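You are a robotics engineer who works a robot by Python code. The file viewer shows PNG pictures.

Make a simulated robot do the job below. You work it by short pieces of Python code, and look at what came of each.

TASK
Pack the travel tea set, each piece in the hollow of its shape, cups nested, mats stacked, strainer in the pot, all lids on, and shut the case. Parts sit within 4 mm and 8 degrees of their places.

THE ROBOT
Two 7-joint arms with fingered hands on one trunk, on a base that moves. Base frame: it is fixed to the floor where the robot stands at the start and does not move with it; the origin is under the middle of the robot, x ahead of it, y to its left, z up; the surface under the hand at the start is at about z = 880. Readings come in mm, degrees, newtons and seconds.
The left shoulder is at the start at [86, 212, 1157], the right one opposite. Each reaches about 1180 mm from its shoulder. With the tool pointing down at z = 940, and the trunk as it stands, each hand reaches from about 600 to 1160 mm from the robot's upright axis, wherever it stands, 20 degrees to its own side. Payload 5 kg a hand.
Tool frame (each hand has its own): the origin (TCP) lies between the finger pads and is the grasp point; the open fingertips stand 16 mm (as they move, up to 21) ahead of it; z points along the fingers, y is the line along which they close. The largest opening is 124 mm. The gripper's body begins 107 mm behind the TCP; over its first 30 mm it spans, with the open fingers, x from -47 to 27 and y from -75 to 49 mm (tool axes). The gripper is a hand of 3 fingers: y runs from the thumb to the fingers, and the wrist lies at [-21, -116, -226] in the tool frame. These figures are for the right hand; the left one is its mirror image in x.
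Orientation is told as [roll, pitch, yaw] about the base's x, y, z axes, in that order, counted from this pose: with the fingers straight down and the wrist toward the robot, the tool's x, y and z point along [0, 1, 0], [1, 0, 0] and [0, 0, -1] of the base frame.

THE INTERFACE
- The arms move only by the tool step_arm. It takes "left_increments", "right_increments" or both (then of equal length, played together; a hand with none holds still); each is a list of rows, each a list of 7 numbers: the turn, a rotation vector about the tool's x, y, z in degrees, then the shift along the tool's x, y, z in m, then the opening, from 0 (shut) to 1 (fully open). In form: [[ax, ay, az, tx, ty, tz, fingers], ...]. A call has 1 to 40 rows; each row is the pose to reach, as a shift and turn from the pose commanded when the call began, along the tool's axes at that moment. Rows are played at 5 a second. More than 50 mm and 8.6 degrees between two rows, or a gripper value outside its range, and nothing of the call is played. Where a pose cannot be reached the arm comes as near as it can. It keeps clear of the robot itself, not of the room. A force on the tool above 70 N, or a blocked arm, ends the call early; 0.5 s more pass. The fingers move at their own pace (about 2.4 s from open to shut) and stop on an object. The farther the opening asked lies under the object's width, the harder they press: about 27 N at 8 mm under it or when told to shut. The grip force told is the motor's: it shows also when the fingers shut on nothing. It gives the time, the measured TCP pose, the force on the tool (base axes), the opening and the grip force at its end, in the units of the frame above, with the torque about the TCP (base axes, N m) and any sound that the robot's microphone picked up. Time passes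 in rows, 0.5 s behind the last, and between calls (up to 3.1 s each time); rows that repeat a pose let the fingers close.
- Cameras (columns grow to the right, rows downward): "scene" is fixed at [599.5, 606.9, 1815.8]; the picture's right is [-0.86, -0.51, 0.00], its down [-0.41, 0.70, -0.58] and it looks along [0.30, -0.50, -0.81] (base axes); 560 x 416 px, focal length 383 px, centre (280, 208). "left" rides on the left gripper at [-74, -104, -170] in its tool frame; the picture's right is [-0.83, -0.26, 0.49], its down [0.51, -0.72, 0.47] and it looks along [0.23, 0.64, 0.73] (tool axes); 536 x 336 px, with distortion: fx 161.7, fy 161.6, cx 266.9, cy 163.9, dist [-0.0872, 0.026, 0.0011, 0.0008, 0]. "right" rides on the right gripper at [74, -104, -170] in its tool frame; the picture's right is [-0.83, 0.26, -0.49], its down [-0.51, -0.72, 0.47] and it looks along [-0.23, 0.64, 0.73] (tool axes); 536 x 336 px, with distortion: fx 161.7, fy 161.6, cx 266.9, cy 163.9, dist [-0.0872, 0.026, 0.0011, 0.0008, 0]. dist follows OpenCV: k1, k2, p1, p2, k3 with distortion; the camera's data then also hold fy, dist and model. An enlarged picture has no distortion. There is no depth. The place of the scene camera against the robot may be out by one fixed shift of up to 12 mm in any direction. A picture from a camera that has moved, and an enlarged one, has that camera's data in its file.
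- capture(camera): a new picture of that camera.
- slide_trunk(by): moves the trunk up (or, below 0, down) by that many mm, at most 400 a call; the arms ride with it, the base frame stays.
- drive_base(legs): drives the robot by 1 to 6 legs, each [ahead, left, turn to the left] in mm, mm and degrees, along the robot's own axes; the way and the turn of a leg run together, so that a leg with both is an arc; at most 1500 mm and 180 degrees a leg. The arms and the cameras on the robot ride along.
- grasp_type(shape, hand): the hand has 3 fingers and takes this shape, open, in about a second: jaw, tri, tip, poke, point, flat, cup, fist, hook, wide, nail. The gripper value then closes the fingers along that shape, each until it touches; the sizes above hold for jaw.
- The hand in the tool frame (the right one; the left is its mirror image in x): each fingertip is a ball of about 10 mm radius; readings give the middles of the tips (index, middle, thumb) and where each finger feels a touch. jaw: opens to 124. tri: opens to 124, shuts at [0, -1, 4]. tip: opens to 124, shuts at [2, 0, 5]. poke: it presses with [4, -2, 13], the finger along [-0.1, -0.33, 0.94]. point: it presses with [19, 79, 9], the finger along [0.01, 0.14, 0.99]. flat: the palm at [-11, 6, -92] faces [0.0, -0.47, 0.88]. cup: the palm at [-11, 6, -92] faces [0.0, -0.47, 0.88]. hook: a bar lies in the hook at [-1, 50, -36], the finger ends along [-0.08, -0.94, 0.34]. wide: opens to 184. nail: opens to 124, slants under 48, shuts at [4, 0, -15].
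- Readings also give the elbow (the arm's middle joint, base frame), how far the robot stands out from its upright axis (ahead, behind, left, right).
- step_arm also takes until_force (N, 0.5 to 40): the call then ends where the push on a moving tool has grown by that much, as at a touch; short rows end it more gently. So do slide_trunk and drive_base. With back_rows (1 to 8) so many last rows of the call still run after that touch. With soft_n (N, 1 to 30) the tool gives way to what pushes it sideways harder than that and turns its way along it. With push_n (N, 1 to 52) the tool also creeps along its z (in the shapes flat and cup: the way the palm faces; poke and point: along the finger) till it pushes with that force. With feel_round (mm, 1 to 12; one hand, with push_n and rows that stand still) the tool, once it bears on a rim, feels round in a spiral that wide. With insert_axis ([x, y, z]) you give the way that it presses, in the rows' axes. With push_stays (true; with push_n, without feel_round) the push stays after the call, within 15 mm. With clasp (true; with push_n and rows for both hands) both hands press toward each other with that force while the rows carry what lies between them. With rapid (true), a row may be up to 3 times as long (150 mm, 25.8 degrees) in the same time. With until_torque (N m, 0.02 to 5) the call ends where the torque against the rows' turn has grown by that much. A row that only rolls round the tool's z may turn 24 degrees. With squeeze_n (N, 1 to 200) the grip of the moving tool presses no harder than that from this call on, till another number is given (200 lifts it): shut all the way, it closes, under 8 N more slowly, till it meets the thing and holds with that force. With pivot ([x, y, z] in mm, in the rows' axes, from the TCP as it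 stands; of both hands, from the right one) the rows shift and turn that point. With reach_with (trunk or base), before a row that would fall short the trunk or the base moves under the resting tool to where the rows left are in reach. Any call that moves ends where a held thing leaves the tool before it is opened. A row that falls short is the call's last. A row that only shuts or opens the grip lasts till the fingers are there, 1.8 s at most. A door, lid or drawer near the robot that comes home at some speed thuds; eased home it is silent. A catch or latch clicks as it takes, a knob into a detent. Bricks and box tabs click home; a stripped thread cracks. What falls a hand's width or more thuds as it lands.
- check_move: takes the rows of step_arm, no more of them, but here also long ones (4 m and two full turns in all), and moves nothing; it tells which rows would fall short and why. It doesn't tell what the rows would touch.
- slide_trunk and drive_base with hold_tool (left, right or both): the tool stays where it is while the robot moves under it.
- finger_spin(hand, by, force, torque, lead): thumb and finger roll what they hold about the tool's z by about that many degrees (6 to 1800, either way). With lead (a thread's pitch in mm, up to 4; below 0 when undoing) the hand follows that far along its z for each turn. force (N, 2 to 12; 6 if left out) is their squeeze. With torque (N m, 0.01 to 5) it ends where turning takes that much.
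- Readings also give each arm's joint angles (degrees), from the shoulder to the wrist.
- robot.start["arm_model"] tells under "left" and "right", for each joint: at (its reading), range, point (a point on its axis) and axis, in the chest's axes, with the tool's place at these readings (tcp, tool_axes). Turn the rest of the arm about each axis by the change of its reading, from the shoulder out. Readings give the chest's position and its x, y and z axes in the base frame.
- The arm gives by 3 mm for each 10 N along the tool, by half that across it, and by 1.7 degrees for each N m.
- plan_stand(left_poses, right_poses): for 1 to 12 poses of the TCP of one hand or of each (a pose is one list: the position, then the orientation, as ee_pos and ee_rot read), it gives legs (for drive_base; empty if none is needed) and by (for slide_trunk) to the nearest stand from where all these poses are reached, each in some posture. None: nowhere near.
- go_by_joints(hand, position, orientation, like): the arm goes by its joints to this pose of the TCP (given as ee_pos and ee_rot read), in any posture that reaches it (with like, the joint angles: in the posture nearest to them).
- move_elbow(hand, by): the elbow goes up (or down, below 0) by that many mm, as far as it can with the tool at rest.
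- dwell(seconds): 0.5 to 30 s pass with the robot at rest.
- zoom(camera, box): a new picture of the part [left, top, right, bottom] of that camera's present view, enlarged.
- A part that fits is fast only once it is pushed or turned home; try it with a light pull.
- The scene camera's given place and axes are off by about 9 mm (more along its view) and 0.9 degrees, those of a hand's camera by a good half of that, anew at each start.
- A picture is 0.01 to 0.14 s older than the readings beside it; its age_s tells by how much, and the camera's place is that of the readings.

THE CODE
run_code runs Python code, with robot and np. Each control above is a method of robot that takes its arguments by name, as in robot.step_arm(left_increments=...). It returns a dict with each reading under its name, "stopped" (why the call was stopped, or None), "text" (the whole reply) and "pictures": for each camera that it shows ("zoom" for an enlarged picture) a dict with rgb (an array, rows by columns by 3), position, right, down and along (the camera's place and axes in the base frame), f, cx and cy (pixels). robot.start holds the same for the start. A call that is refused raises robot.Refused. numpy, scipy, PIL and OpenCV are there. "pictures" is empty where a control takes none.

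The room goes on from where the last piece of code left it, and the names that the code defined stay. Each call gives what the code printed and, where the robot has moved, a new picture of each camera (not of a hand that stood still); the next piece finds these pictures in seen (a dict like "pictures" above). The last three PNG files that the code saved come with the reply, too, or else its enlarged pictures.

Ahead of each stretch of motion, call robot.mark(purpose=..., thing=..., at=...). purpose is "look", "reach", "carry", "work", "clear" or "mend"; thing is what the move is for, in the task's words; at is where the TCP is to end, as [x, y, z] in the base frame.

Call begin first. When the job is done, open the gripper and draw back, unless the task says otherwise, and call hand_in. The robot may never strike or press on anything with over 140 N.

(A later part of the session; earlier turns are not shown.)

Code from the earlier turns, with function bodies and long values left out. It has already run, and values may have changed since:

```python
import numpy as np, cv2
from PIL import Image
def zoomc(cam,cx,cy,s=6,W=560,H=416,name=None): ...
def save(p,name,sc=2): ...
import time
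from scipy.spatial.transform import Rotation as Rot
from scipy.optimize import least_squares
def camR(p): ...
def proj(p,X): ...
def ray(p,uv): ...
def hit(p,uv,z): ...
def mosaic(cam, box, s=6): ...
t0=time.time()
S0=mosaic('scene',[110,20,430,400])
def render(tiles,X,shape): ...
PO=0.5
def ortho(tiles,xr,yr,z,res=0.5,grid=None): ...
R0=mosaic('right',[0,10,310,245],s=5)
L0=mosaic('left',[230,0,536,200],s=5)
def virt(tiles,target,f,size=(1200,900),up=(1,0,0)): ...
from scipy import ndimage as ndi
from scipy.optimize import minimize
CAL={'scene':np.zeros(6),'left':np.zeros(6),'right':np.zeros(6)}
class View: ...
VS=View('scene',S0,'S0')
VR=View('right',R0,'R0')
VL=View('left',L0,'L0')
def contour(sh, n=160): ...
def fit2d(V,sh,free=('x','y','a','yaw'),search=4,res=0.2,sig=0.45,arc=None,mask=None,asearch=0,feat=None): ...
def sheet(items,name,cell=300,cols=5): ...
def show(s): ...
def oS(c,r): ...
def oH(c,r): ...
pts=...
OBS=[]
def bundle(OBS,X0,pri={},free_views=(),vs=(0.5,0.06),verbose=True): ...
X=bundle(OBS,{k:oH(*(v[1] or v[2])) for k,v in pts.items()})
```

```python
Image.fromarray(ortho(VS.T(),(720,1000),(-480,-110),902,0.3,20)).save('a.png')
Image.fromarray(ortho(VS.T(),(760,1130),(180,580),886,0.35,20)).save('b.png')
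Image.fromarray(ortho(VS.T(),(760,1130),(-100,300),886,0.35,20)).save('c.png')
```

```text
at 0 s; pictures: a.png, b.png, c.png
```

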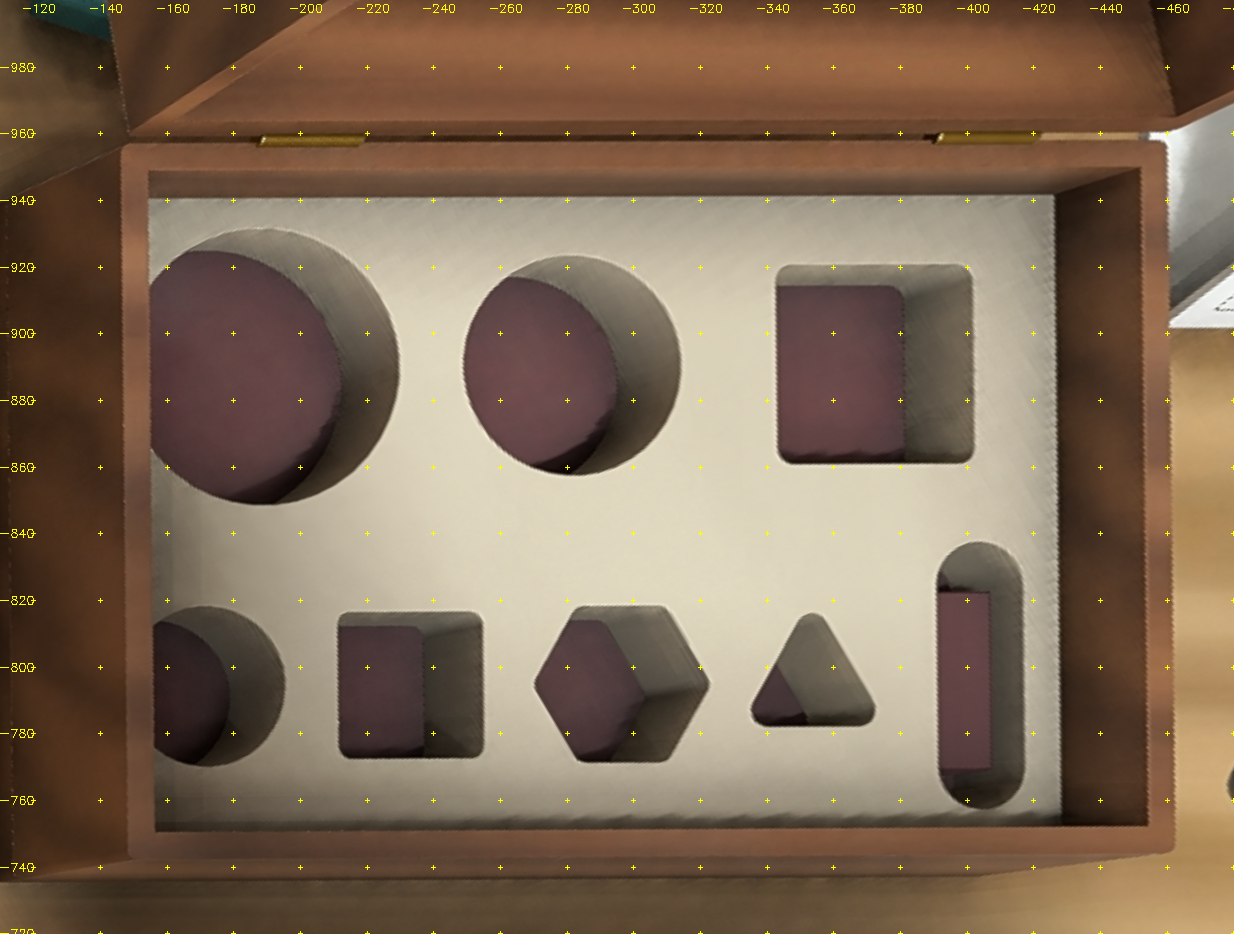

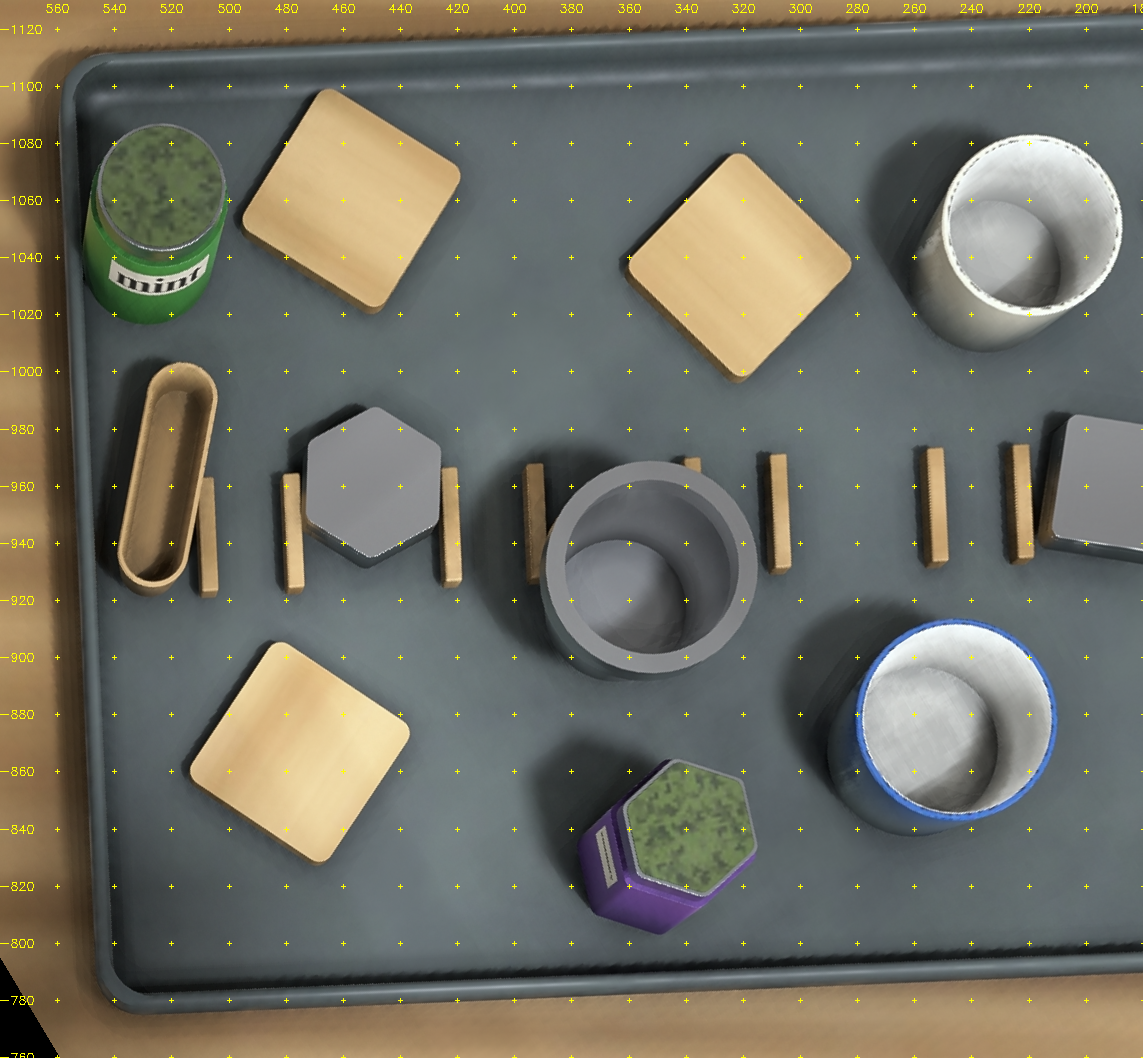

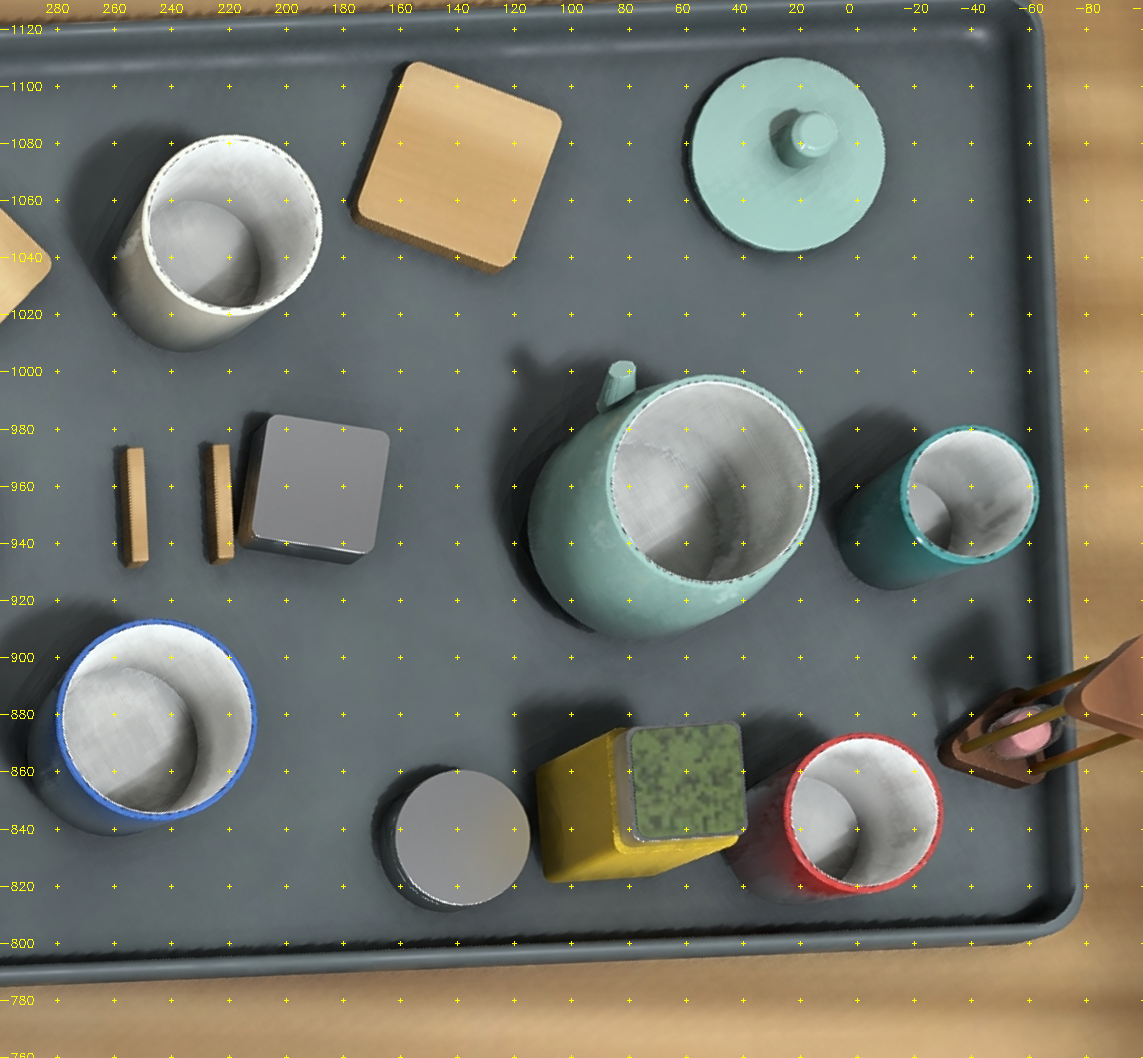

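```python
def SH(kind,x,y,z,a,r=0,yaw=0,L=0): return dict(kind=kind,x=x,y=y,z=z,a=a,r=r,yaw=yaw,L=L)
M={
'matA':SH(4,1061,457,886,30,5,-33),'matB':SH(4,1037,321,886,30,5,44),'matC':SH(4,1073,139,886,30,5,-20),'matD':SH(4,868,475,886,30,5,-35),
'potlid':SH('circ',1077,23,885,34),
'blue':SH('circ',868.5,258.5,921,33.5),'cream':SH('circ',1035.5,233,921,30),'red':SH('circ',837,20,921,26.8),'teal':SH('circ',944.6,-16,920,23.2),
'pot':SH('circ',945,78.5,932.6,35),'strainer':SH('circ',918,363,926,35.5),
'sqtin':SH(4,845,87,933,19.2,4,3),'hextin':SH(6,829,352.4,934,20.7,3,-18),'rtin':SH('circ',1041,528,933,21),
'sqlid':SH(4,958,190,892.5,21.5,4,-9),'rlid':SH('circ',835.4,141,892.7,23.5),'hexlid':SH(6,958.5,450.5,892.5,23,3,29),
'timer':SH(3,871,-51.5,946,11.5,4,75),'scoop':SH('stad',961,522,897,11.5,0,79,28),
'hpot':SH('circ',890,-188.5,902,41.3),'hcup':SH('circ',890.3,-281.7,902,32.7),'hmat':SH(4,891,-372.5,902,29.7,5,0),
'hround':SH('circ',794,-171.5,902,24),'hsq':SH(4,794.5,-233.3,902,21.8,4,0),'hhex':SH(6,795,-296.5,902,23.3,3,0),'htri':SH(3,794.3,-353.7,902,12,5,180),'hscoop':SH('stad',797.5,-404,902,13,0,90,27),
}
F={}
for k,s in M.items():
    fr=('x','y','a','yaw')+(('r',) if s['kind'] in(3,4,6) else ('L',) if s['kind']=='stad' else ())
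    F[k]=fit2d(VS,s,fr,search=1.5,mask=(lambda P:P[:,1]<-157) if k in('hpot','hround') else None)
    print(k,show(F[k]))
it=[(k,f['vis']) for k,f in F.items()]
sheet(it[:12],'a.png',380,4);sheet(it[12:19],'b.png',380,4);sheet(it[19:],'c.png',380,4)
```

```text
matA {'kind': 4.0, 'x': 1060.91, 'y': 457.08, 'z': 886.0, 'a': 29.16, 'r': 5.5, 'yaw': -31.84, 'L': 0.0, 'score': 2.51}
matB {'kind': 4.0, 'x': 1037.46, 'y': 321.1, 'z': 886.0, 'a': 29.11, 'r': 5.45, 'yaw': 45.86, 'L': 0.0, 'score': 2.58}
matC {'kind': 4.0, 'x': 1072.66, 'y': 139.26, 'z': 886.0, 'a': 29.0, 'r': 5.26, 'yaw': -20.15, 'L': 0.0, 'score': 2.5}
matD {'kind': 4.0, 'x': 866.97, 'y': 475.21, 'z': 886.0, 'a': 29.16, 'r': 5.29, 'yaw': -33.74, 'L': 0.0, 'score': 2.7}
potlid {'kind': 'circ', 'x': 1076.65, 'y': 23.61, 'z': 885.0, 'a': 33.86, 'r': 0.0, 'yaw': 0.0, 'L': 0.0, 'score': 2.49}
blue {'kind': 'circ', 'x': 867.11, 'y': 258.87, 'z': 921.0, 'a': 33.03, 'r': 0.0, 'yaw': 0.0, 'L': 0.0, 'score': 2.21}
cream {'kind': 'circ', 'x': 1034.84, 'y': 233.59, 'z': 921.0, 'a': 30.42, 'r': 0.0, 'yaw': 0.0, 'L': 0.0, 'score': 2.57}
red {'kind': 'circ', 'x': 836.97, 'y': 20.94, 'z': 921.0, 'a': 26.92, 'r': 0.0, 'yaw': 0.0, 'L': 0.0, 'score': 2.36}
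teal {'kind': 'circ', 'x': 944.54, 'y': -15.51, 'z': 920.0, 'a': 23.41, 'r': 0.0, 'yaw': 0.0, 'L': 0.0, 'score': 2.17}
pot {'kind': 'circ', 'x': 945.48, 'y': 78.85, 'z': 932.6, 'a': 34.45, 'r': 0.0, 'yaw': 0.0, 'L': 0.0, 'score': 1.83}
strainer {'kind': 'circ', 'x': 918.06, 'y': 363.05, 'z': 926.0, 'a': 35.5, 'r': 0.0, 'yaw': 0.0, 'L': 0.0, 'score': 1.97}
sqtin {'kind': 4.0, 'x': 844.22, 'y': 87.63, 'z': 933.0, 'a': 18.92, 'r': 2.83, 'yaw': 3.74, 'L': 0.0, 'score': 1.71}
hextin {'kind': 6.0, 'x': 828.49, 'y': 353.08, 'z': 934.0, 'a': 20.34, 'r': 5.74, 'yaw': -17.49, 'L': 0.0, 'score': 2.07}
rtin {'kind': 'circ', 'x': 1041.26, 'y': 528.14, 'z': 933.0, 'a': 21.03, 'r': 0.0, 'yaw': 0.0, 'L': 0.0, 'score': 1.72}
sqlid {'kind': 4.0, 'x': 958.2, 'y': 190.88, 'z': 892.5, 'a': 21.68, 'r': 4.44, 'yaw': -8.81, 'L': 0.0, 'score': 2.01}
rlid {'kind': 'circ', 'x': 835.33, 'y': 141.67, 'z': 892.7, 'a': 23.52, 'r': 0.0, 'yaw': 0.0, 'L': 0.0, 'score': 2.27}
hexlid {'kind': 6.0, 'x': 958.89, 'y': 450.59, 'z': 892.5, 'a': 23.24, 'r': 5.1, 'yaw': 28.03, 'L': 0.0, 'score': 2.25}
timer {'kind': 3.0, 'x': 868.03, 'y': -53.14, 'z': 946.0, 'a': 9.6, 'r': -0.16, 'yaw': 74.73, 'L': 0.0, 'score': 0.81}
scoop {'kind': 'stad', 'x': 960.7, 'y': 523.17, 'z': 897.0, 'a': 11.38, 'r': 0.0, 'yaw': 79.1, 'L': 27.17, 'score': 2.47}
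hpot {'kind': 'circ', 'x': 890.0, 'y': -188.37, 'z': 902.0, 'a': 41.35, 'r': 0.0, 'yaw': 0.0, 'L': 0.0, 'score': 2.21}
hcup {'kind': 'circ', 'x': 890.48, 'y': -281.51, 'z': 902.0, 'a': 32.82, 'r': 0.0, 'yaw': 0.0, 'L': 0.0, 'score': 2.4}
hmat {'kind': 4.0, 'x': 890.87, 'y': -372.36, 'z': 902.0, 'a': 29.74, 'r': 5.1, 'yaw': 0.39, 'L': 0.0, 'score': 2.28}
hround {'kind': 'circ', 'x': 794.2, 'y': -171.52, 'z': 902.0, 'a': 23.99, 'r': 0.0, 'yaw': 0.0, 'L': 0.0, 'score': 2.03}
hsq {'kind': 4.0, 'x': 794.59, 'y': -233.08, 'z': 902.0, 'a': 21.9, 'r': 4.16, 'yaw': 0.4, 'L': 0.0, 'score': 2.44}
hhex {'kind': 6.0, 'x': 794.9, 'y': -296.42, 'z': 902.0, 'a': 23.36, 'r': 4.42, 'yaw': 0.35, 'L': 0.0, 'score': 2.49}
htri {'kind': 3.0, 'x': 793.86, 'y': -351.55, 'z': 902.0, 'a': 11.67, 'r': 5.07, 'yaw': 180.45, 'L': 0.0, 'score': 1.84}
hscoop {'kind': 'stad', 'x': 797.48, 'y': -404.04, 'z': 902.0, 'a': 12.99, 'r': 0.0, 'yaw': 90.76, 'L': 27.07, 'score': 2.32}
at 0 s; pictures: a.png, b.png, c.png
```

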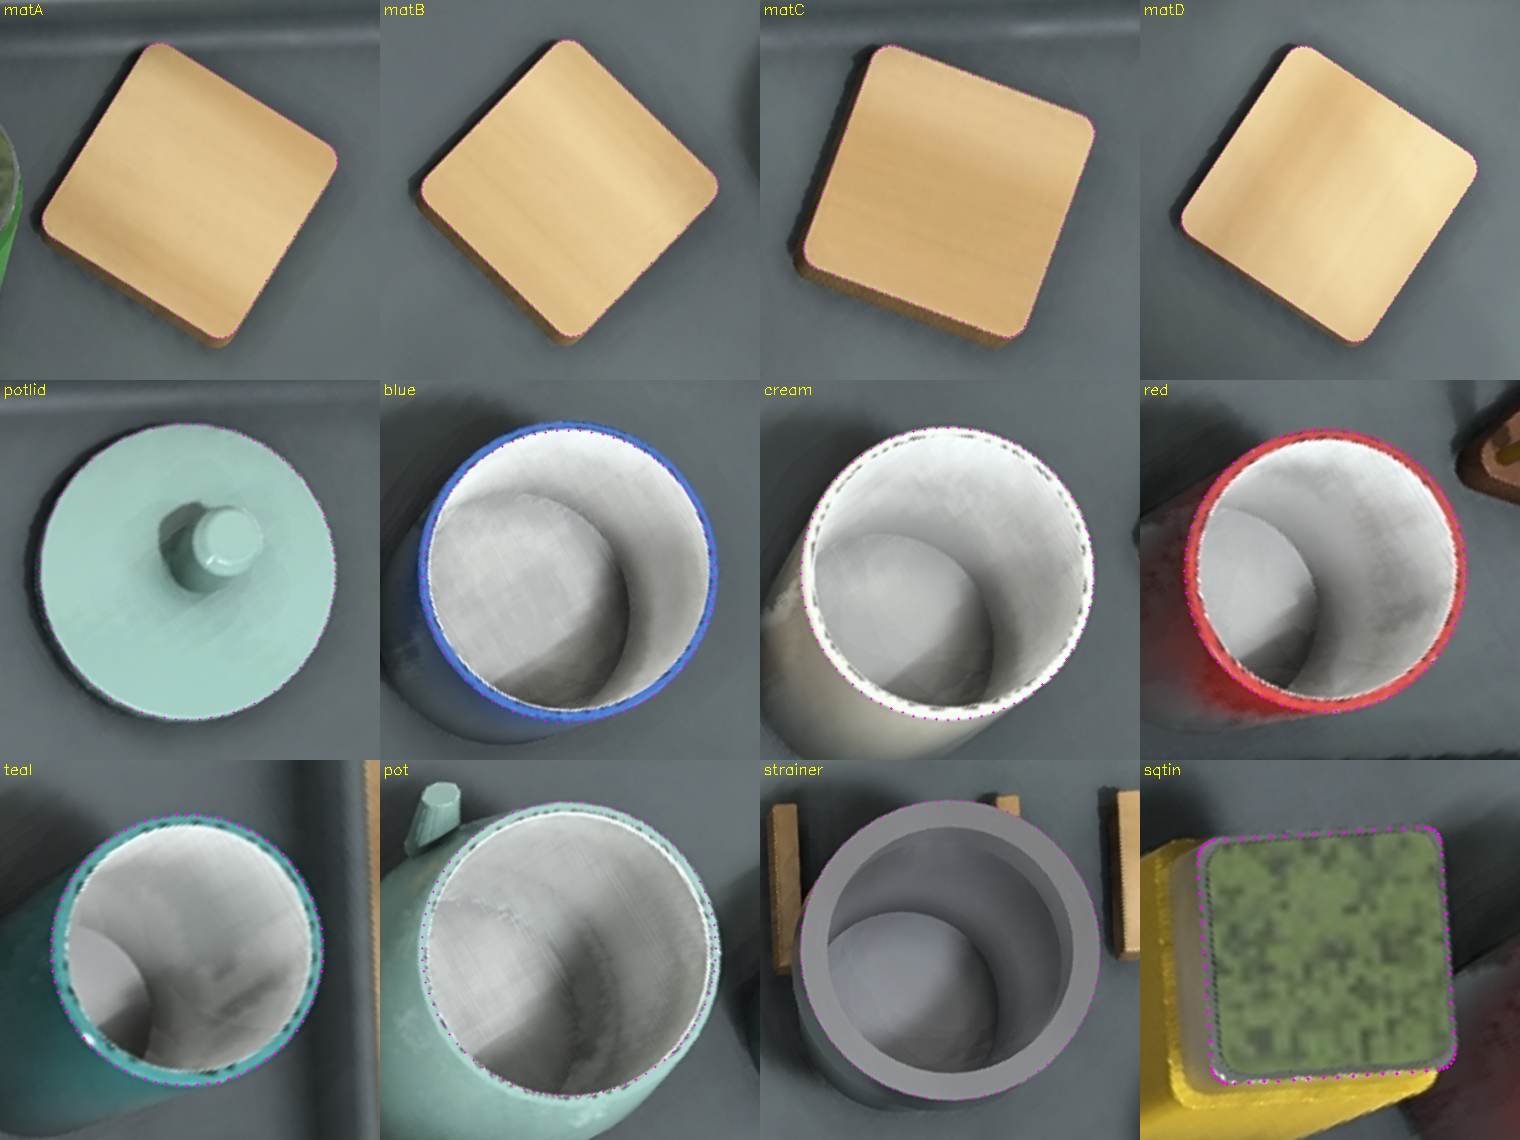

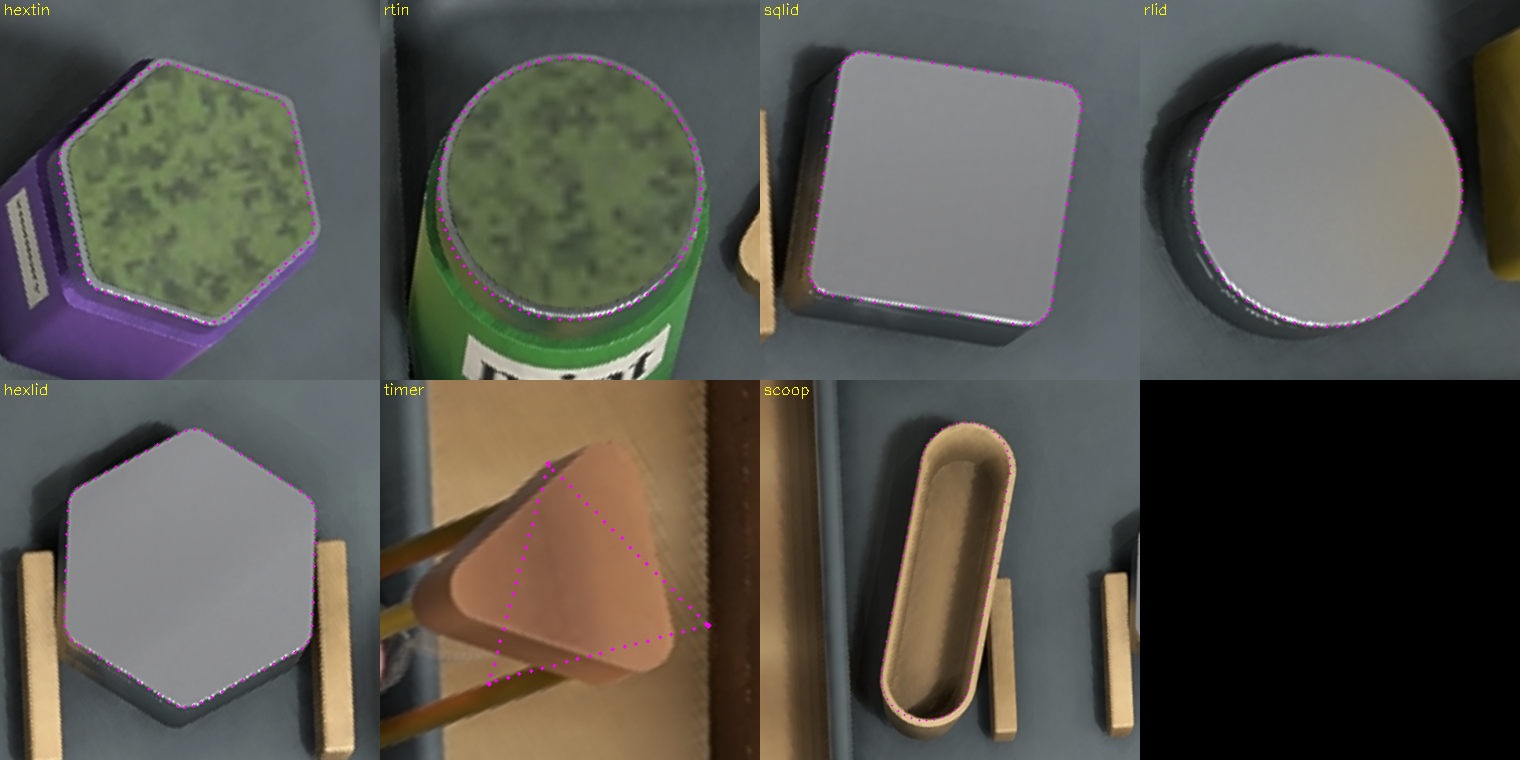

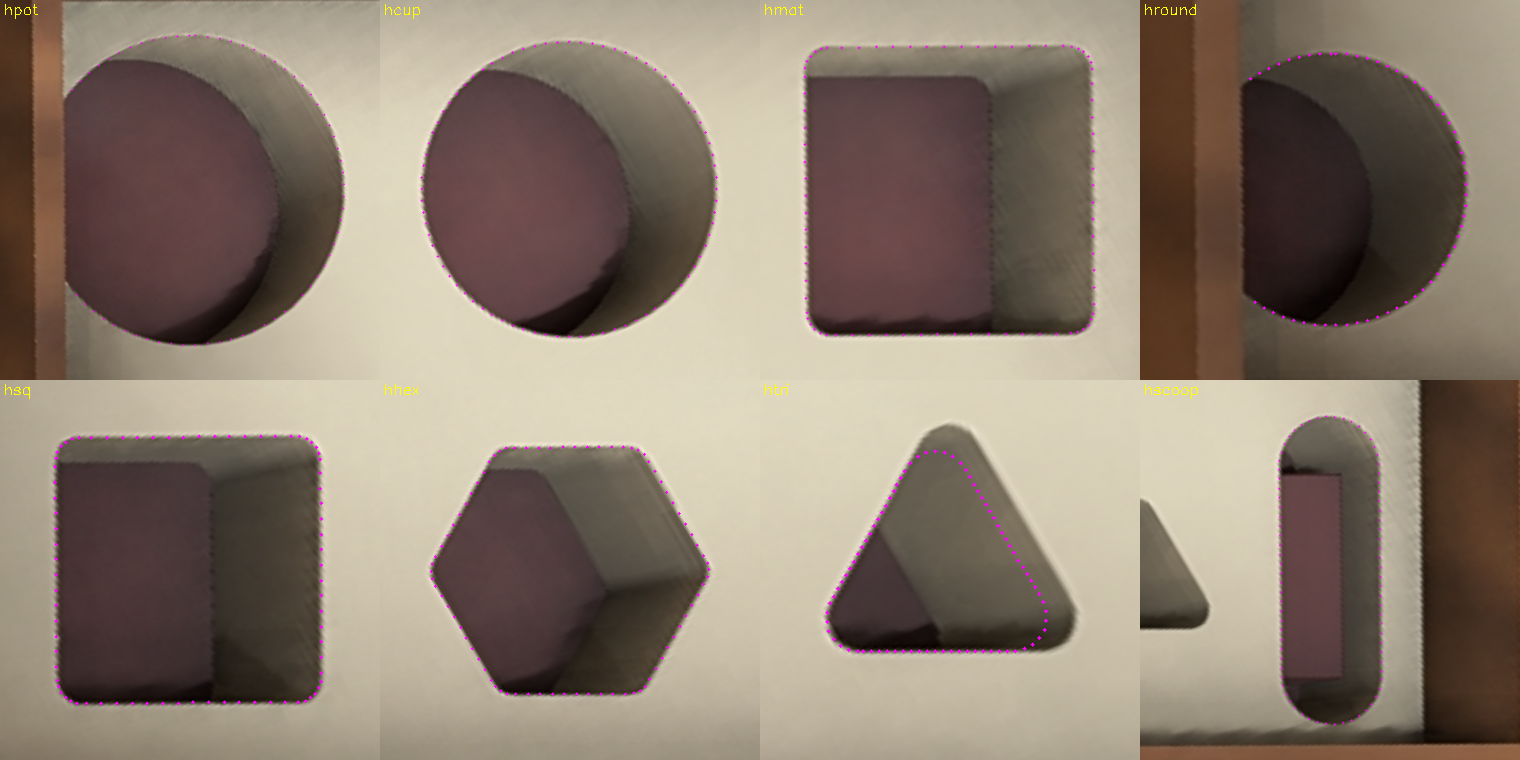

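```python
F['htri']=fit2d(VS,SH(3,795,-353.5,902,12.8,5,180.4),('x','y','a','yaw','r'),search=1.5);print(show(F['htri']))
F['timer']=fit2d(VS,SH(3,870.5,-50.5,946,11.2,4,167),('x','y','a','yaw','r'),search=1.5);print(show(F['timer']))
sheet([('a',F['htri']['vis']),('t',F['timer']['vis'])],'a.png',380)
Image.fromarray(ortho(VS.T(),(500,1250),(-900,100),877,0.9,50)).save('b.png')
pv=virt(VS.T(),(950,-290,1020),2300,(1000,1000),up=(0,0,1));save(pv,'c.png',1)
```

```text
{'kind': 3.0, 'x': 795.15, 'y': -353.74, 'z': 902.0, 'a': 12.93, 'r': 5.09, 'yaw': 180.62, 'L': 0.0, 'score': 2.52}
{'kind': 3.0, 'x': 871.47, 'y': -52.36, 'z': 946.0, 'a': 12.03, 'r': 5.19, 'yaw': 162.01, 'L': 0.0, 'score': 1.5}
at 0 s; pictures: a.png, b.png, c.png
```

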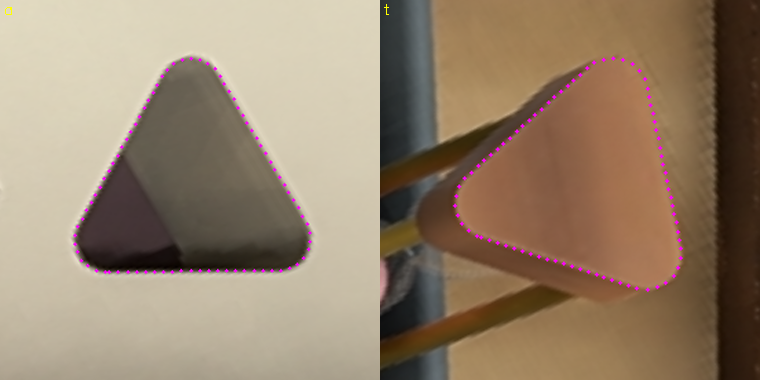

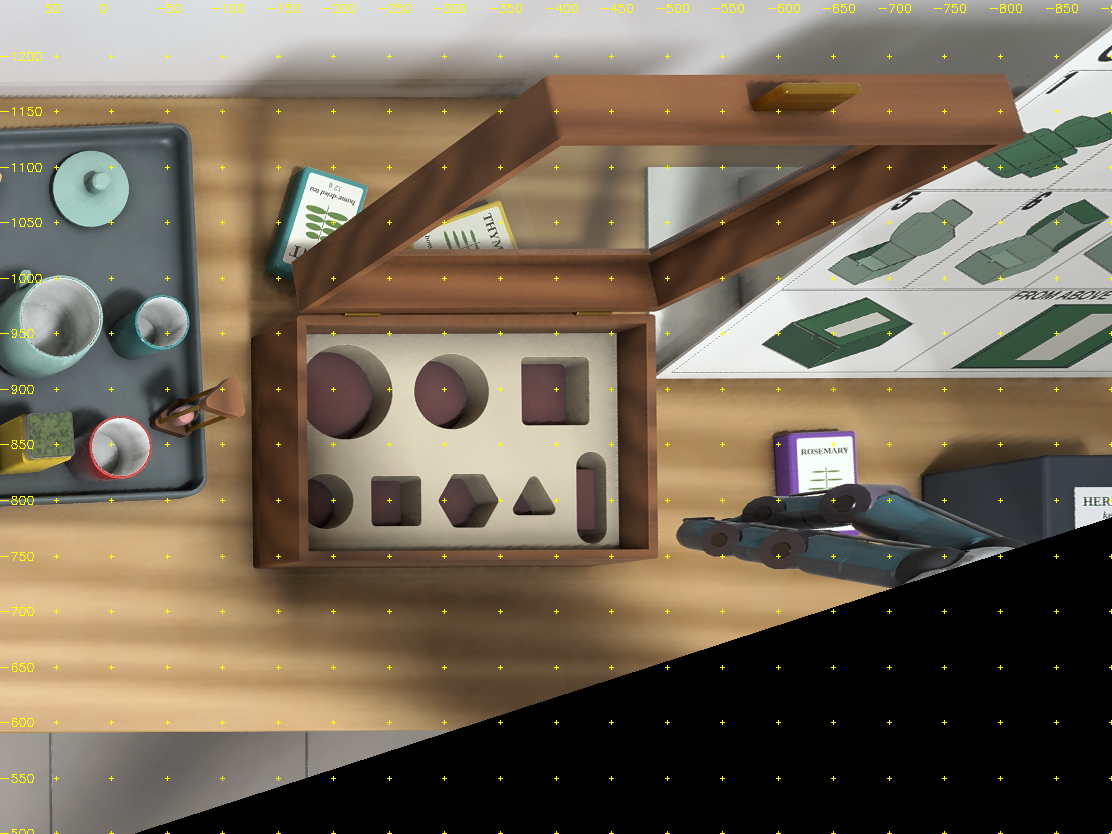

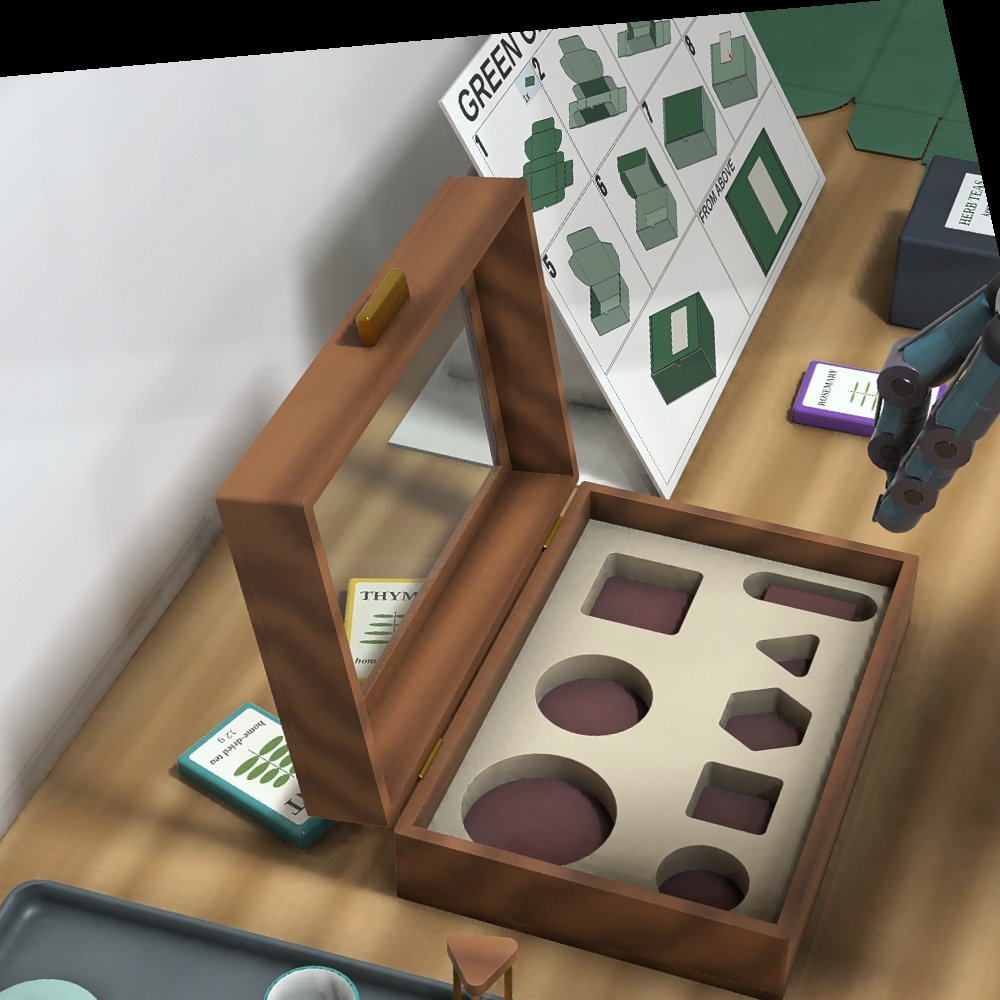

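```python
def hitp(p,uv,ax,val):
    d=ray(p,uv);t=(val-p['position'][ax])/d[:,ax];return p['position']+d*t[:,None]
print(VS.pose()[0])
for n,uv,y in [('rim top L',(308,502),-129),('outer top L',(218,498),-129),('rim hinge L',(390,824),-129),('outer hinge L',(315,818),-129),('base back top L',(396,830),-129),('base back bot L',(398,895),-129),('base front top L',(787,939),-129),
   ('rim top R',(526,180),-436),('outer top R',(450,177),-436),('rim hinge R',(579,477),-436),('base back top R',(582,483),-436),('base front top R',(918,556),-436),
   ('handle base near a',(361,344),-257),('handle base near b',(373,345),-257),('handle top near a',(357,321),-257),('handle top near b',(370,324),-257),('handle top far',(405,270),-307),('card bottom',(668,497),-490),('card top',(440,97),-490)]:
    print(n,hitp(pv,uv,1,y)[0])
print('card bottom',hit(pv,(668,497),877),hit(pv,(825,178),877))
AM=robot.start['arm_model']
R00=np.array([[0,1,0],[1,0,0],[0,0,-1.]]).T
def toolR(r,p,y): return Rot.from_euler('xyz',[r,p,y],degrees=True).as_matrix()@R00
def toolE(R): return Rot.from_matrix(R@R00.T).as_euler('xyz',degrees=True)
def fk(h,q):
    m=AM[h];R=np.eye(3);t=np.zeros(3);pts=[];axs=[]
    for i in range(7):
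        a=np.array(m['axis'][i]);a/=np.linalg.norm(a);p=np.array(m['point'][i])
        pts.append(R@p+t);axs.append(R@a)
        Ri=Rot.from_rotvec(a*np.radians(q[i]-m['at'][i])).as_matrix()
        t=R@(p-Ri@p)+t;R=R@Ri
    return R@np.array(m['tcp'])+t,R@np.array(m['tool_axes']).T,np.array(pts),np.array(axs)
CP=np.array(robot.start['chest position']);CR=np.array(robot.start['chest axes']).T
def ik(h,pos,R,base=(0,0,0),dz=0,q0=None,n=60):
    Rb=Rot.from_euler('z',base[2],degrees=True).as_matrix()
    pc=CR.T@(Rb.T@(np.array(pos,float)-[base[0],base[1],0])-CP-[0,0,dz]);Rc=CR.T@Rb.T@R
    rg=np.array(AM[h]['range']);mid=rg.mean(1);hw=(rg[:,1]-rg[:,0])/2
    q=np.array(AM[h]['at'] if q0 is None else q0,float)
    for it in range(n):
        p,Rt,P,A=fk(h,q);e=np.r_[(pc-p)/300,Rot.from_matrix(Rc@Rt.T).as_rotvec()]
        J=np.vstack([np.cross(A,p-P).T/300,A.T]);Ji=J.T@np.linalg.inv(J@J.T+1e-3*np.eye(6))
        g=-((q-mid)/hw)**7*(0.15 if it<n-10 else 0)
        dq=Ji@e+(np.eye(7)-np.linalg.pinv(J)@J)@g;dq*=min(1,0.4/np.abs(dq).max()) if np.abs(dq).max()>0 else 1
        q=np.clip(q+np.degrees(dq),rg[:,0],rg[:,1])
    p,Rt,P,A=fk(h,q);err=np.linalg.norm(pc-p)+200*np.linalg.norm(Rot.from_matrix(Rc@Rt.T).as_rotvec())
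    W=(Rb@(CR@P.T+(CP+[0,0,dz])[:,None])).T+[base[0],base[1],0]
    return q,err,np.minimum(q-rg[:,0],rg[:,1]-q),W
need=[('rtin',(1041,528,935),0),('matA',(1061,457,893),-32),('matB',(1037,321,893),-44),('matC',(1073,139,893),-20),('matD',(867,475,893),-34),('potlid',(1077,23,897),0),('scoop',(961,523,895),-11),
('sqtin',(844,88,930),4),('hexlid',(959,450,895),28),('hmat',(891,-372,916),-90),('hmat_up',(891,-372,1000),-90),('hscoop',(808,-404,912),0),('hround',(794,-171,935),0),('hround_up',(794,-171,1030),0),('htri',(795,-354,1030),0),('hcup',(890,-281,925),-70),('hpot',(890,-188,935),-45),('red',(837,21,1020),0)]
for base in [(0,0,0),(100,-100,0),(160,-180,0),(120,-60,-15),(160,-100,-15)]:
    print(base)
    out=[]
    for n,p,y in need:
        q,e,m,W=ik('left',p,toolR(0,0,y),base)
        out.append('%s e%.0f m%.0f(j%d) ez%.0f'%(n,e,m.min(),m.argmin()+1,W[3,2]))
    print('  '+'; '.join(out))
```

```text
[ 616.15  606.23 1809.71]
rim top L [ 984.55 -129.   1133.42]
outer top L [1031.43 -129.   1122.33]
rim hinge L [ 950.37 -129.    928.48]
outer hinge L [ 993.14 -129.    916.74]
base back top L [ 947.14 -129.    925.18]
base back bot L [ 947.57 -129.    874.46]
base front top L [ 739.93 -129.    926.12]
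rim top R [ 988.86 -436.   1128.12]
outer top R [1034.65 -436.   1120.25]
rim hinge R [ 952.8  -436.    924.47]
base back top R [ 950.76 -436.    920.32]
base front top R [ 742.39 -436.    924.21]
handle base near a [1012.74 -257.   1129.79]
handle base near b [1006.12 -257.   1130.83]
handle top near a [1014.34 -257.   1143.57]
handle top near b [1007.27 -257.   1143.47]
handle top far [1008.76 -307.   1144.15]
card bottom [ 910.4  -490.    879.13]
card top [1061.81 -490.   1137.52]
card bottom [[ 911.07 -492.51  877.  ]] [[ 912.27 -902.76  877.  ]]
(0, 0, 0)
  rtin e0 m30(j4) ez1087; matA e32 m0(j4) ez1160; matB e0 m28(j4) ez1073; matC e0 m36(j2) ez1049; matD e0 m39(j6) ez990; potlid e0 m27(j2) ez1067; scoop e0 m43(j6) ez1008; sqtin e0 m27(j6) ez1039; hexlid e0 m33(j6) ez993; hmat e55 m6(j2) ez1109; hmat_up e61 m6(j2) ez1153; hscoop e0 m5(j2) ez1119; hround e0 m25(j6) ez1104; hround_up e0 m25(j6) ez1194; htri e0 m12(j2) ez1204; hcup e0 m18(j2) ez1078; hpot e0 m30(j2) ez1039; red e0 m26(j6) ez1130
(100, -100, 0)
  rtin e0 m42(j6) ez1037; matA e0 m35(j4) ez1055; matB e0 m36(j6) ez1013; matC e0 m42(j6) ez986; matD e0 m39(j6) ez1002; potlid e0 m36(j6) ez998; scoop e0 m42(j6) ez998; sqtin e0 m26(j6) ez1037; hexlid e0 m34(j6) ez986; hmat e0 m24(j2) ez1041; hmat_up e0 m24(j2) ez1095; hscoop e0 m21(j2) ez1137; hround e0 m24(j6) ez1140; hround_up e0 m24(j6) ez1231; htri e0 m25(j6) ez1253; hcup e0 m35(j2) ez1008; hpot e0 m38(j6) ez1002; red e0 m25(j6) ez1135
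(160, -180, 0)
  rtin e0 m41(j6) ez1035; matA e0 m36(j6) ez1046; matB e0 m35(j6) ez1008; matC e0 m40(j6) ez972; matD e0 m39(j6) ez1023; potlid e0 m34(j6) ez982; scoop e0 m43(j6) ez1014; sqtin e0 m18(j4) ez1028; hexlid e0 m37(j6) ez995; hmat e0 m36(j2) ez1004; hmat_up e0 m35(j2) ez1063; hscoop e0 m23(j6) ez1172; hround e0 m16(j4) ez1143; hround_up e0 m17(j4) ez1233; htri e0 m24(j6) ez1280; hcup e0 m38(j6) ez986; hpot e0 m34(j4) ez990; red e0 m18(j4) ez1117
(120, -60, -15)
  rtin e0 m45(j6) ez1048; matA e0 m42(j6) ez1030; matB e0 m40(j6) ez1004; matC e0 m40(j6) ez972; matD e0 m37(j6) ez978; potlid e0 m31(j6) ez985; scoop e0 m44(j6) ez1005; sqtin e0 m16(j4) ez1053; hexlid e0 m41(j6) ez1079; hmat e0 m39(j6) ez1004; hmat_up e0 m36(j6) ez1060; hscoop e0 m21(j6) ez1157; hround e0 m20(j6) ez1161; hround_up e0 m21(j6) ez1246; htri e0 m22(j6) ez1275; hcup e0 m38(j6) ez986; hpot e0 m35(j6) ez996; red e0 m17(j4) ez1136
(160, -100, -15)
  rtin e0 m43(j6) ez1030; matA e0 m42(j6) ez1032; matB e0 m41(j6) ez1016; matC e0 m40(j6) ez975; matD e0 m34(j6) ez969; potlid e0 m31(j6) ez985; scoop e0 m40(j6) ez978; sqtin e0 m10(j4) ez1062; hexlid e0 m37(j6) ez1022; hmat e0 m38(j6) ez989; hmat_up e0 m36(j6) ez1048; hscoop e0 m21(j6) ez1187; hround e0 m13(j4) ez1169; hround_up e0 m14(j4) ez1250; htri e0 m21(j6) ez1293; hcup e0 m37(j6) ez978; hpot e0 m29(j4) ez994; red e0 m11(j4) ez1127
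at 0 s; pictures: none, as the robot has not moved
```

```python
CMD={};OPEN={'left':1.0,'right':1.0};LAST={};LOG=[]
def sync(r,h):
    CMD[h]=(np.array(r[h+'_ee_pos'],float),toolR(*r[h+'_ee_rot']))
def rep(r,h='left'):
    global LAST
    LAST=r;LOG.append({k:v for k,v in r.items() if k!='pictures'})
    print('t',r.get('time'),'stopped:',r.get('stopped'))
    for k in('ee_pos','ee_rot','ft_force','wrist_torque','gripper_width','grasp_force','fingertips','joint angles','elbow'): print(' ',k,r.get(h+'_'+k),end=';')
    print()
    if h in CMD: print('  cmd',CMD[h][0],toolE(CMD[h][1]))
    known=('left_','right_','time','trunk travel','robot x','stands out','chest')
    for l in r['text'].split('\n'):
        if (not l.startswith(known)) or ('touch' in l): print('  |',l)
robot.mark(purpose='reach',thing='the square tin (stand within reach of tray and case)',at=[729,241,1169])
r=robot.drive_base(legs=[[120,-120,0]])
print(r['text']);print(r.keys(),r['pictures'].keys())
sync(r,'left');sync(r,'right')
```

```text
time: 2.3
left_ee_pos: [729.7, 243.9, 1168.4]
left_ee_rot: [0.0, 0.0, 0.0]
left_ft_force: [-0.5, 0.1, 0.9]
left_wrist_torque: [-0.01, 0.0, -0.02]
left_gripper_width: 124.0
left_grasp_force: 0.1
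left_shape: jaw
left_fingertips: [[-9.1, 70.9, 3.7], [15.9, 70.8, 5.1], [0.5, -71.9, 1.9]]
left_joint angles: [91.8, 58.4, -14.2, 123.3, 70.1, -114.3, 39.1]
left_elbow: [446.8, 495.8, 1056.2]
right_ee_pos: [763.6, -280.2, 1198.4]
right_ee_rot: [0.0, 0.0, 0.0]
right_ft_force: [-0.1, -0.6, 0.5]
right_wrist_torque: [-0.05, 0.01, 0.0]
right_gripper_width: 123.5
right_grasp_force: 0.0
right_shape: jaw
right_fingertips: [[9.2, 71.1, 4.5], [-15.7, 72.0, 5.2], [0.2, -71.9, 2.0]]
right_joint angles: [117.0, 43.1, -44.7, 121.0, 69.3, -115.2, 61.0]
right_elbow: [574.9, -638.1, 1144.9]
trunk travel left (down, up): [-350.0, 213.0]
robot x, y, heading: [121.2, -118.5, 0.0]
stands out: [739.0, 285.0, 712.0, 613.0]
chest position: [190.6, -117.5, 1168.0]
chest axes: [[0.843, -0.0002, -0.538], [0.0, 1.0, -0.0003], [0.538, 0.0002, 0.843]]
dict_keys(['stopped', 'text', 'time', 'left_ee_pos', 'left_ee_rot', 'left_ft_force', 'left_wrist_torque', 'left_gripper_width', 'left_grasp_force', 'left_shape', 'left_fingertips', 'left_joint angles', 'left_elbow', 'right_ee_pos', 'right_ee_rot', 'right_ft_force', 'right_wrist_torque', 'right_gripper_width', 'right_grasp_force', 'right_shape', 'right_fingertips', 'right_joint angles', 'right_elbow', 'trunk travel left (down, up)', 'robot x, y, heading', 'stands out', 'chest position', 'chest axes', 'pictures']) dict_keys([])
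at 2 s; pictures: scene, right, left
```

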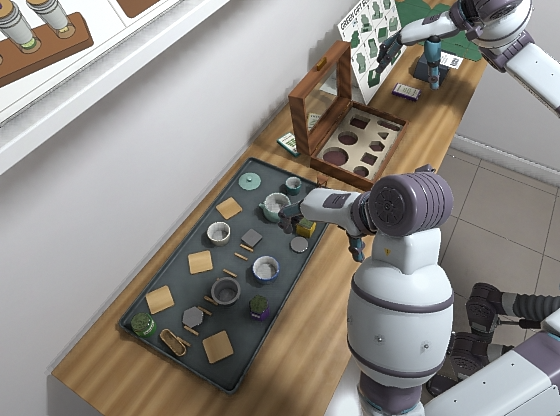

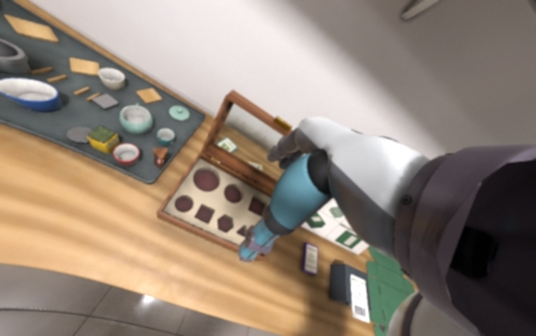

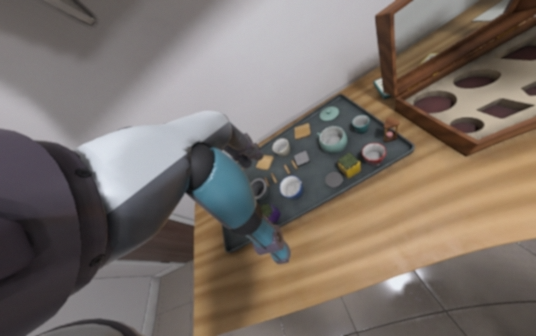

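```python
def grab(cam,pts,s=6,name=None,margin=6):
    # tiles that cover the given 3D points
    p=robot.capture(camera=cam)['pictures'][cam]
    V=View(cam,[p]);uv=proj(V.T()[0],pts);H,W=p['rgb'].shape[:2]
    ok=(uv[:,0]>-20)&(uv[:,0]<W+20)&(uv[:,1]>-20)&(uv[:,1]<H+20)&(((np.array(pts)-p['position'])@p['along'])>0);uv=uv[ok]
    box=[max(0,uv[:,0].min()-margin),max(0,uv[:,1].min()-margin),min(W,uv[:,0].max()+margin),min(H,uv[:,1].max()+margin)]
    V=View(cam,mosaic(cam,box,s),name,LAST);V.full=p;VIEWS[name]=V;return V
VIEWS={'S0':VS,'R0':VR,'L0':VL}
def boxpts(x0,x1,y0,y1,z0,z1,n=5): return np.array([[x,y,z] for x in np.linspace(x0,x1,n) for y in np.linspace(y0,y1,n) for z in(z0,z1)])
LAST=r
R1=grab('right',boxpts(750,1110,-430,480,885,935),5,'R1');L1=grab('left',boxpts(750,1110,-430,380,885,935),5,'L1')
print(R1.p0,L1.p0,len(R1.tiles),len(L1.tiles))
F['blue']=fit2d(VS,SH('circ',868.3,258.9,921,34),('x','y'),search=0);F['pot']=fit2d(VS,SH('circ',945.2,79.5,932.6,35.4),('x','y'),search=0)
for k in('blue','pot'): print(show(F[k]))
MOD={k:{a:f[a] for a in('kind','x','y','z','a','r','yaw','L')} for k,f in F.items()}
good=['matA','matB','matC','matD','potlid','cream','red','teal','blue','strainer','sqlid','rlid','hexlid','hpot','hcup','hmat','hround','hsq','hhex','htri','hscoop']
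FITS={}
def fitview(V,names,search=2.3,free=('x','y','a','yaw'),png=None,cell=220,cols=7):
    it=[]
    for k in names:
        f=fit2d(V,MOD[k],free,search=search,sig=0.55,res=0.25);FITS[(V.name,k)]=f
        it.append(('%s %.1f da%.1f'%(k,f['score'],f['a']-MOD[k]['a']),f['vis']))
    if png: sheet(it,png,cell,cols)
for k in good: FITS[('S0',k)]=F[k]
fitview(R1,good,png='a.png');fitview(L1,good,png='b.png');fitview(VR,good,png='c.png');fitview(VL,good)
```

```text
[ 660.9 -204.4 1368.7] [ 625.3  171.9 1339.9] 20 20
{'kind': 'circ', 'x': 868.35, 'y': 258.99, 'z': 921.0, 'a': 34.0, 'r': 0.0, 'yaw': 0.0, 'L': 0.0, 'score': 2.27}
{'kind': 'circ', 'x': 944.0, 'y': 78.79, 'z': 932.6, 'a': 35.4, 'r': 0.0, 'yaw': 0.0, 'L': 0.0, 'score': 1.89}
at 2 s; pictures: a.png, b.png, c.png
```

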